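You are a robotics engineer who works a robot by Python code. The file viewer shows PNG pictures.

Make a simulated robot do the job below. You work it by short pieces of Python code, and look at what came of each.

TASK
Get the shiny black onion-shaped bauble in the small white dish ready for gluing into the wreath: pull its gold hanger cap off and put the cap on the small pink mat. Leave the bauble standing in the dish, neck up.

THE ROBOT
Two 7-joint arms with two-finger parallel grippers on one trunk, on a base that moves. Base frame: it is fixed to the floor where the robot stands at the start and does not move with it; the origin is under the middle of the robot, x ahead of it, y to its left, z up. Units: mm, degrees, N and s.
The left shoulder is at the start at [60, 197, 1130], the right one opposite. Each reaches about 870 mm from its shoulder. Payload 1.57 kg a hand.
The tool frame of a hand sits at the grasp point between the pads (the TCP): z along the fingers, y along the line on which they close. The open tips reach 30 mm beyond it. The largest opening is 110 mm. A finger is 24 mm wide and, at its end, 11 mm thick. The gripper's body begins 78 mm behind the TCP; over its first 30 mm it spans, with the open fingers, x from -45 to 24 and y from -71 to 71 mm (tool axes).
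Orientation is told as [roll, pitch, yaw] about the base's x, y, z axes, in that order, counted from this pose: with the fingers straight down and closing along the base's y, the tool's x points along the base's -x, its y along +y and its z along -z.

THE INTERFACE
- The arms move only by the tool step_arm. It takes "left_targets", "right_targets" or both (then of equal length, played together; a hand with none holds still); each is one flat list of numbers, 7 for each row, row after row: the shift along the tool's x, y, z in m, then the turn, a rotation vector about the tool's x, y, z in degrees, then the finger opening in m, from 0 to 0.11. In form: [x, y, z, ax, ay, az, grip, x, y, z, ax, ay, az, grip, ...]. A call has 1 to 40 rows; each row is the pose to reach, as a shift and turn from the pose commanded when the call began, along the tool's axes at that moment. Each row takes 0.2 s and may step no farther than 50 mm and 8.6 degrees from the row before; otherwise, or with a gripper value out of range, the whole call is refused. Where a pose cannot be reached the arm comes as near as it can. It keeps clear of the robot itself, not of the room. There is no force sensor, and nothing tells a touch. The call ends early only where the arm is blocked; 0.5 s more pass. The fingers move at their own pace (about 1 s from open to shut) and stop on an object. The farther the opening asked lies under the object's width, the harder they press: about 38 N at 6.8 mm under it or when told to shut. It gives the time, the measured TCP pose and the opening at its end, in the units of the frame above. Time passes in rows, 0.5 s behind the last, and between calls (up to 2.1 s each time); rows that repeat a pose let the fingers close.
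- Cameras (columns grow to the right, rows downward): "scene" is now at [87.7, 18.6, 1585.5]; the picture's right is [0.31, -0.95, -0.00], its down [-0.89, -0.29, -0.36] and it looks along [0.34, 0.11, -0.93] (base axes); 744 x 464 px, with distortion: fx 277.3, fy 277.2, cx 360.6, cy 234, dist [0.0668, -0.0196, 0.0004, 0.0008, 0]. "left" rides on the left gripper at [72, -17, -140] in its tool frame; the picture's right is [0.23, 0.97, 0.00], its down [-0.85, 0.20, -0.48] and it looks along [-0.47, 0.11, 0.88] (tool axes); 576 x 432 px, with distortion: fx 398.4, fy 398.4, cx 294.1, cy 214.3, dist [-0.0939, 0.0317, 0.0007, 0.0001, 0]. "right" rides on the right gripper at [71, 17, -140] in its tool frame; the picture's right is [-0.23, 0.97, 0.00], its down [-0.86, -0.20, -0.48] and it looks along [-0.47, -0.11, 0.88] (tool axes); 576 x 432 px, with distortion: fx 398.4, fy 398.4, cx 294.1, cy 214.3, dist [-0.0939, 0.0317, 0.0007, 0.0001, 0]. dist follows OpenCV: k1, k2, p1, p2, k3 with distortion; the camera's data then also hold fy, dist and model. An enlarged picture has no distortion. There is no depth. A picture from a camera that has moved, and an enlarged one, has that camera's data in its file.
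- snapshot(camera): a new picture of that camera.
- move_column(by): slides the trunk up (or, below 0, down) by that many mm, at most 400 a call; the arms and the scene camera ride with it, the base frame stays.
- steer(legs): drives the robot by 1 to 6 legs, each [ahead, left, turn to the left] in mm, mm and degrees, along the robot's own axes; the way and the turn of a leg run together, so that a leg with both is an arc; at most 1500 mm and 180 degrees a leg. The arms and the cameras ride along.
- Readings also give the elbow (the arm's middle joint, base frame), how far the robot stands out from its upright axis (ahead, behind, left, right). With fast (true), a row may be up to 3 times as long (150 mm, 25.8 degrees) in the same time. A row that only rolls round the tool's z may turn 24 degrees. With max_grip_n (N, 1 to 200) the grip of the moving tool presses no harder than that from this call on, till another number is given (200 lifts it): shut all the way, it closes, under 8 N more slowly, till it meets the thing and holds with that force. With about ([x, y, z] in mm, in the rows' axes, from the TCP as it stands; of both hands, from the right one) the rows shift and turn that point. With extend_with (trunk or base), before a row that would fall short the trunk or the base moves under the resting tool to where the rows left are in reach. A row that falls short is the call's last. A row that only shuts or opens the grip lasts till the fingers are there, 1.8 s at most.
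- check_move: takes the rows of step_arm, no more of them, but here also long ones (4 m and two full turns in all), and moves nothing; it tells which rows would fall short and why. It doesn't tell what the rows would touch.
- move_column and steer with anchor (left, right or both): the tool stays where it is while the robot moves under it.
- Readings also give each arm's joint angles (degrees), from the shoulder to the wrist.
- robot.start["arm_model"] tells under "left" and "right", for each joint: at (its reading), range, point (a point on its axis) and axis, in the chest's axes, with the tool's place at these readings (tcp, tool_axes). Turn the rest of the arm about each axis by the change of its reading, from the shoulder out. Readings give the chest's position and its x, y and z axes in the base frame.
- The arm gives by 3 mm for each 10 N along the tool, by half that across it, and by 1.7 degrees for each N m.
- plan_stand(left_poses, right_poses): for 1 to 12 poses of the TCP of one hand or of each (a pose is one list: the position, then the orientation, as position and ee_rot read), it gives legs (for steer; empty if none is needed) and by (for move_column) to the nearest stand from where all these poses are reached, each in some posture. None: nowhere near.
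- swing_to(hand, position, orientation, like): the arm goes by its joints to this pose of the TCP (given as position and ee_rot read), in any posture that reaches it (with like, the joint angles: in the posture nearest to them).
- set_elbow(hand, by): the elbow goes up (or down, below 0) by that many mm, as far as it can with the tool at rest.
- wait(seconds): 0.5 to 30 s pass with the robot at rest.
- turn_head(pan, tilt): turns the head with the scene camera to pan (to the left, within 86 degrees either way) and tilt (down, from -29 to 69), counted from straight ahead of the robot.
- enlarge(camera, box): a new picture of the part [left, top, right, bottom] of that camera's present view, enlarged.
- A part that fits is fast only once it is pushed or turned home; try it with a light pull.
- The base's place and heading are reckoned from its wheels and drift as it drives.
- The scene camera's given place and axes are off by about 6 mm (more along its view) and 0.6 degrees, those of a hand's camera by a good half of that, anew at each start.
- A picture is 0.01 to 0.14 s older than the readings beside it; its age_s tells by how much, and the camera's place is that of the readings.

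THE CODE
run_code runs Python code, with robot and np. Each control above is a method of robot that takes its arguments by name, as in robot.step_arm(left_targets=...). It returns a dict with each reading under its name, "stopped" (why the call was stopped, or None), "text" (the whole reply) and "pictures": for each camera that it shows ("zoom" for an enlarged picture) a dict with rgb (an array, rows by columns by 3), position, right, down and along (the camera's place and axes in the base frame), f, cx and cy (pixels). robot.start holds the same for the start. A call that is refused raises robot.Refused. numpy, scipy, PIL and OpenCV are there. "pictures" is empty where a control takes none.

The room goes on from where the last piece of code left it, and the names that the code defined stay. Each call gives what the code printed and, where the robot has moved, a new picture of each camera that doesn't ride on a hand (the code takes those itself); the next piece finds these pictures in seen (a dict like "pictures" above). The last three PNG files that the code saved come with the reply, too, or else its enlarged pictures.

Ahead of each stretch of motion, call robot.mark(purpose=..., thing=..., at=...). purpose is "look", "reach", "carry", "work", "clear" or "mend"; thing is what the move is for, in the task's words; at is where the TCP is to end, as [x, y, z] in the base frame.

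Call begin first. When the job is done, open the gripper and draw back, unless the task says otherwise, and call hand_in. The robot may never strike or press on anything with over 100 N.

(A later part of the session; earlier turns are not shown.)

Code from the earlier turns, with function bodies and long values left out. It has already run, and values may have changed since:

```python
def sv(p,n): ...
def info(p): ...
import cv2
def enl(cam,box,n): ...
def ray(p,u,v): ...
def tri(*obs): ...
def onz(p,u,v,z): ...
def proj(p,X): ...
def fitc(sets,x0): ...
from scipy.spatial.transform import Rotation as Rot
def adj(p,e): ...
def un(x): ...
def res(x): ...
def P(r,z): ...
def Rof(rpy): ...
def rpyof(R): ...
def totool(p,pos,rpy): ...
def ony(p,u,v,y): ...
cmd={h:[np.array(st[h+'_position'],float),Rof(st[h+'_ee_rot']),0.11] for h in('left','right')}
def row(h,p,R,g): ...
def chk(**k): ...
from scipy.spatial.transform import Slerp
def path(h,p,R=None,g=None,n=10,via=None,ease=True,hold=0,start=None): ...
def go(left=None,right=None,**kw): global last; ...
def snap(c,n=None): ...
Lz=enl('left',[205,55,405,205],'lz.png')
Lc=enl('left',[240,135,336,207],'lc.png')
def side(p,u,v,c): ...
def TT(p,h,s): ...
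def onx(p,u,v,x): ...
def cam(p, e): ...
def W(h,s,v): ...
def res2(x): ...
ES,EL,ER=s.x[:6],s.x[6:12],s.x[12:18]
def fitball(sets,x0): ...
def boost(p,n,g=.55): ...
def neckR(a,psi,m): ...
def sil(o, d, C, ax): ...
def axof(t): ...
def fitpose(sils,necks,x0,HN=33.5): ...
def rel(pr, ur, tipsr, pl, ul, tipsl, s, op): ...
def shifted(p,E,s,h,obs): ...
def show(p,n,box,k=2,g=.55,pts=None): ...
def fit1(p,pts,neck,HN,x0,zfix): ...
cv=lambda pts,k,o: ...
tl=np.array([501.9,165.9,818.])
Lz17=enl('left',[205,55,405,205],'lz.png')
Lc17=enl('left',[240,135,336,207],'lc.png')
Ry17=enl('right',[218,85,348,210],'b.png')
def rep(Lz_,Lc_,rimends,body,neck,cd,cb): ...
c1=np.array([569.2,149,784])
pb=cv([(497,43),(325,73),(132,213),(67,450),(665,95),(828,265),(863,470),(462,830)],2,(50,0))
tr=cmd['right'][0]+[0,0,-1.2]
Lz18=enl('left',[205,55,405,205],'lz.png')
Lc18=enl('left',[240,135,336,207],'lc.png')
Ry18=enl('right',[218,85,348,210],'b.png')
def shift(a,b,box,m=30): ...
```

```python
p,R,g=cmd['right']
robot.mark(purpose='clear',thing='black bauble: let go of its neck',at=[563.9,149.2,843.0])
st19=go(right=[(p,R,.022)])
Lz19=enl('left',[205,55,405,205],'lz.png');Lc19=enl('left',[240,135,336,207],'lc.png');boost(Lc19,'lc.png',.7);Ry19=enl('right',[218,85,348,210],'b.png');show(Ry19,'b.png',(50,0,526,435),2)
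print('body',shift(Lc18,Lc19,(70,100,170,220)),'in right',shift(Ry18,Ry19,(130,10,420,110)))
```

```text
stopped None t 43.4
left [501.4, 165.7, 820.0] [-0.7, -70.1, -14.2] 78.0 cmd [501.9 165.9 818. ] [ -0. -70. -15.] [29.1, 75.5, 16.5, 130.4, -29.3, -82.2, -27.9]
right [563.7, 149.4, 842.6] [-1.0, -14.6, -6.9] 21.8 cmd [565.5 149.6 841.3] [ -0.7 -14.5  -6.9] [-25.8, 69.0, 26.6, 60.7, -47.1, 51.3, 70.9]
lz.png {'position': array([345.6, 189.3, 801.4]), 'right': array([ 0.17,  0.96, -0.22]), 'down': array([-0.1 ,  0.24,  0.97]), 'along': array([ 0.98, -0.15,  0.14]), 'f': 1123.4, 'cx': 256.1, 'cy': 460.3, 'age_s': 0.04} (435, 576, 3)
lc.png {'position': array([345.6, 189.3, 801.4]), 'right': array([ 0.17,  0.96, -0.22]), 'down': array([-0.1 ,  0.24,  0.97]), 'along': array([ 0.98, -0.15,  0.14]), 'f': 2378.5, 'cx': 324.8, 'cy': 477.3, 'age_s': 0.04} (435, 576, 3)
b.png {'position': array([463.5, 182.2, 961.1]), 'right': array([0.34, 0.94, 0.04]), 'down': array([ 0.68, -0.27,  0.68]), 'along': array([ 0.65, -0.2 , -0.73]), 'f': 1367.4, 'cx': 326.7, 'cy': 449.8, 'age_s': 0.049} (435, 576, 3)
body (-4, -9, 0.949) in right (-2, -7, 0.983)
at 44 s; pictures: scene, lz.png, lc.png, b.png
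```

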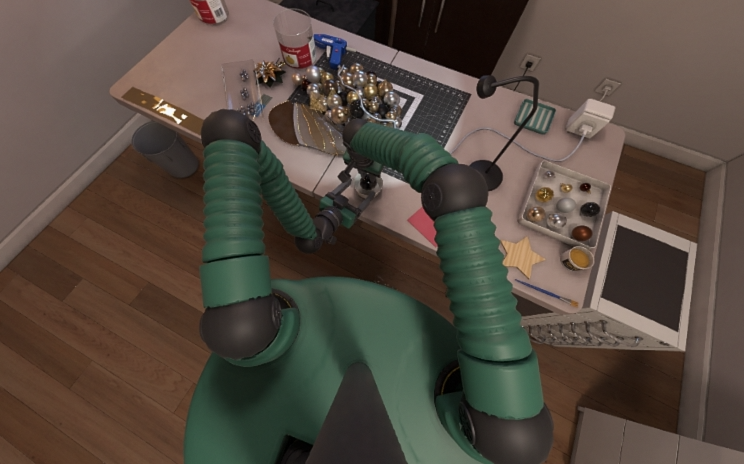

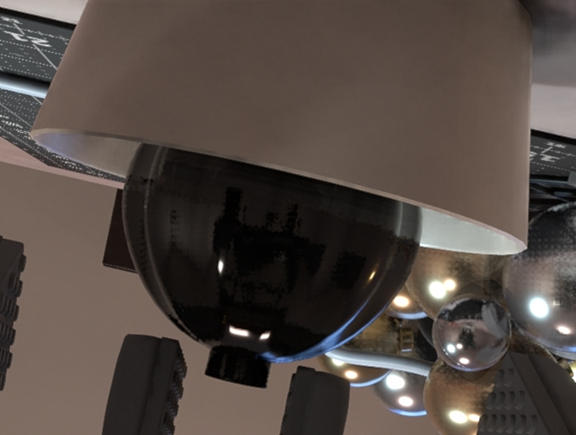

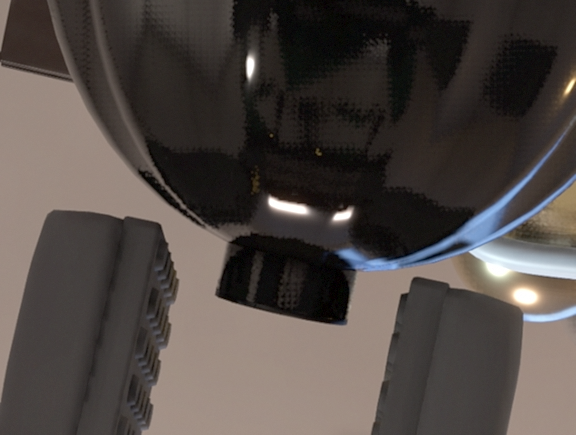

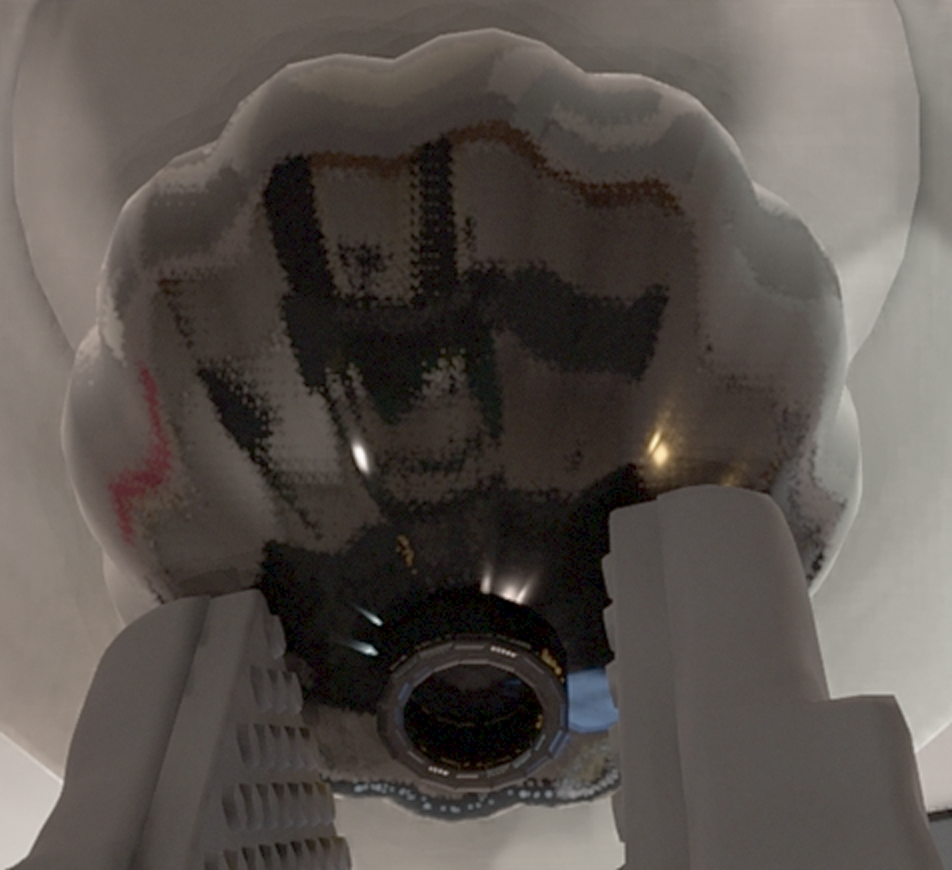

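```python
p0,R0_,_=cmd['right']
tr=np.array([480,10,975.]);Rend=Rof([0,0,-7])
w=[(p0+[0,0,dz],R0_,.022) for dz in(2,7,16)]
q0=w[-1][0];via=np.array([565,149,950.]);sl=Slerp([0,1],Rot.from_matrix([R0_,Rend]))
for i in range(1,14):
    t=i/13;s=0.75*(t**3-2*t*t+t)+(3*t*t-2*t**3)
    w.append(((1-s)**2*q0+2*s*(1-s)*via+s*s*tr,sl(min(s,1)).as_matrix(),.022 if i<3 else .11))
tl=np.array([435,200,855.])
wl=[(p,R,.078 if i<7 else .11) for i,(p,R,g) in enumerate(path('left',tl,n=16))]
chk(left=wl,right=w)
robot.mark(purpose='clear',thing='black bauble and dish: both hands away',at=[float(v) for v in tr])
st20=go(left=wl,right=w)
Lz20=enl('left',[215,45,385,175],'lz.png');Sz20=enl('scene',[340,160,470,255],'sz.png');R20=snap('right')
```

```text
every row is in reach
stopped None t 47.3
left [433.6, 198.8, 857.6] [-0.2, -70.3, -14.5] 109.6 cmd [435. 200. 855.] [ -0. -70. -15.] [35.5, 70.8, 9.2, 143.9, -39.3, -90.1, -30.1]
right [478.4, 9.9, 977.1] [-0.2, -0.2, -6.8] 109.6 cmd [480.  10. 975.] [ 0.  0. -7.] [2.7, 39.4, 40.8, 95.3, -30.2, 56.6, 55.6]
lz.png {'position': array([278.2, 222.7, 835.5]), 'right': array([ 0.18,  0.96, -0.22]), 'down': array([-0.1 ,  0.24,  0.97]), 'along': array([ 0.98, -0.15,  0.14]), 'f': 1296.6, 'cx': 268.2, 'cy': 563.2, 'age_s': 0.042} (435, 576, 3)
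sz.png {'position': array([  88.9,   20.1, 1599.4]), 'right': array([ 0.31, -0.95,  0.  ]), 'down': array([-0.89, -0.29, -0.36]), 'along': array([ 0.34,  0.11, -0.93]), 'f': 1352.3, 'cx': 158.2, 'cy': 359.2, 'age_s': 0.045} (462, 744, 3)
at 47 s; pictures: scene, lz.png, sz.png, right.png
```

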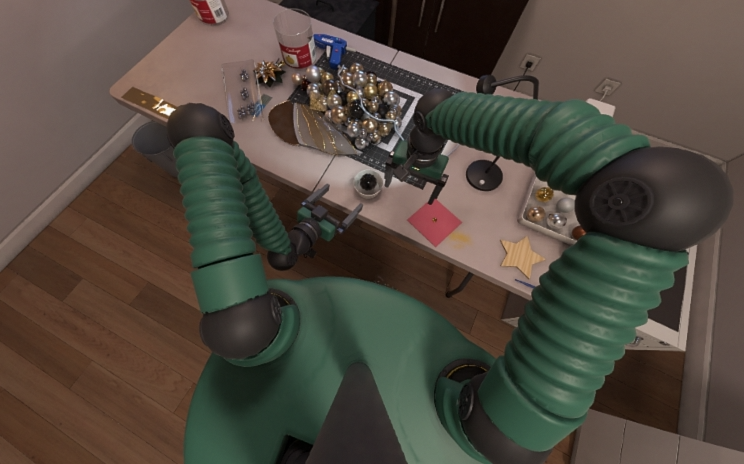

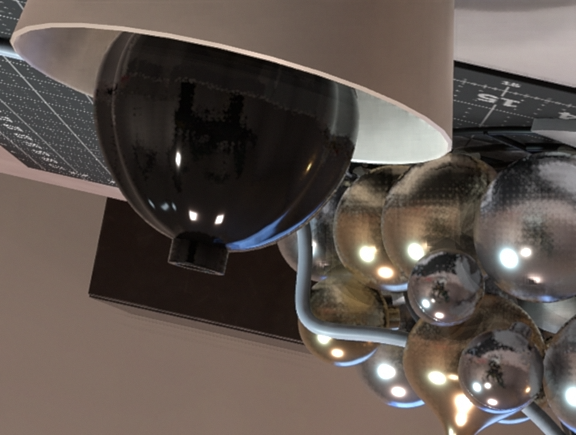

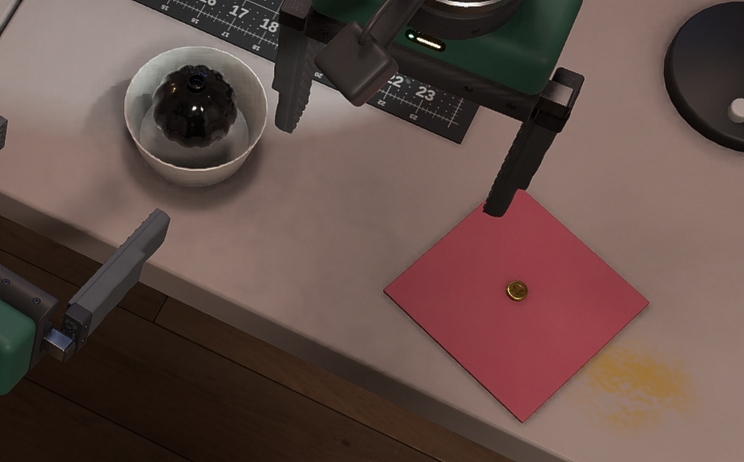

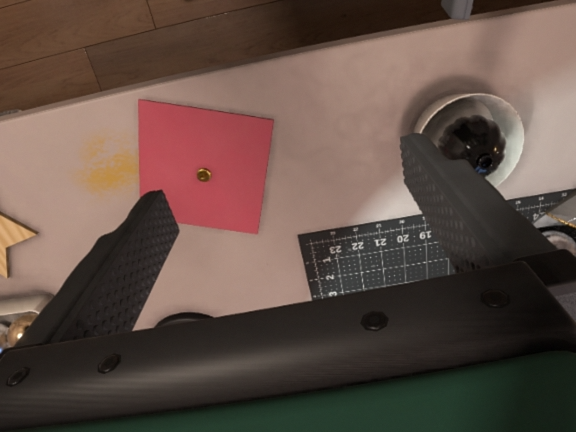

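Request:
hand_in()

```text
Handed in.
```

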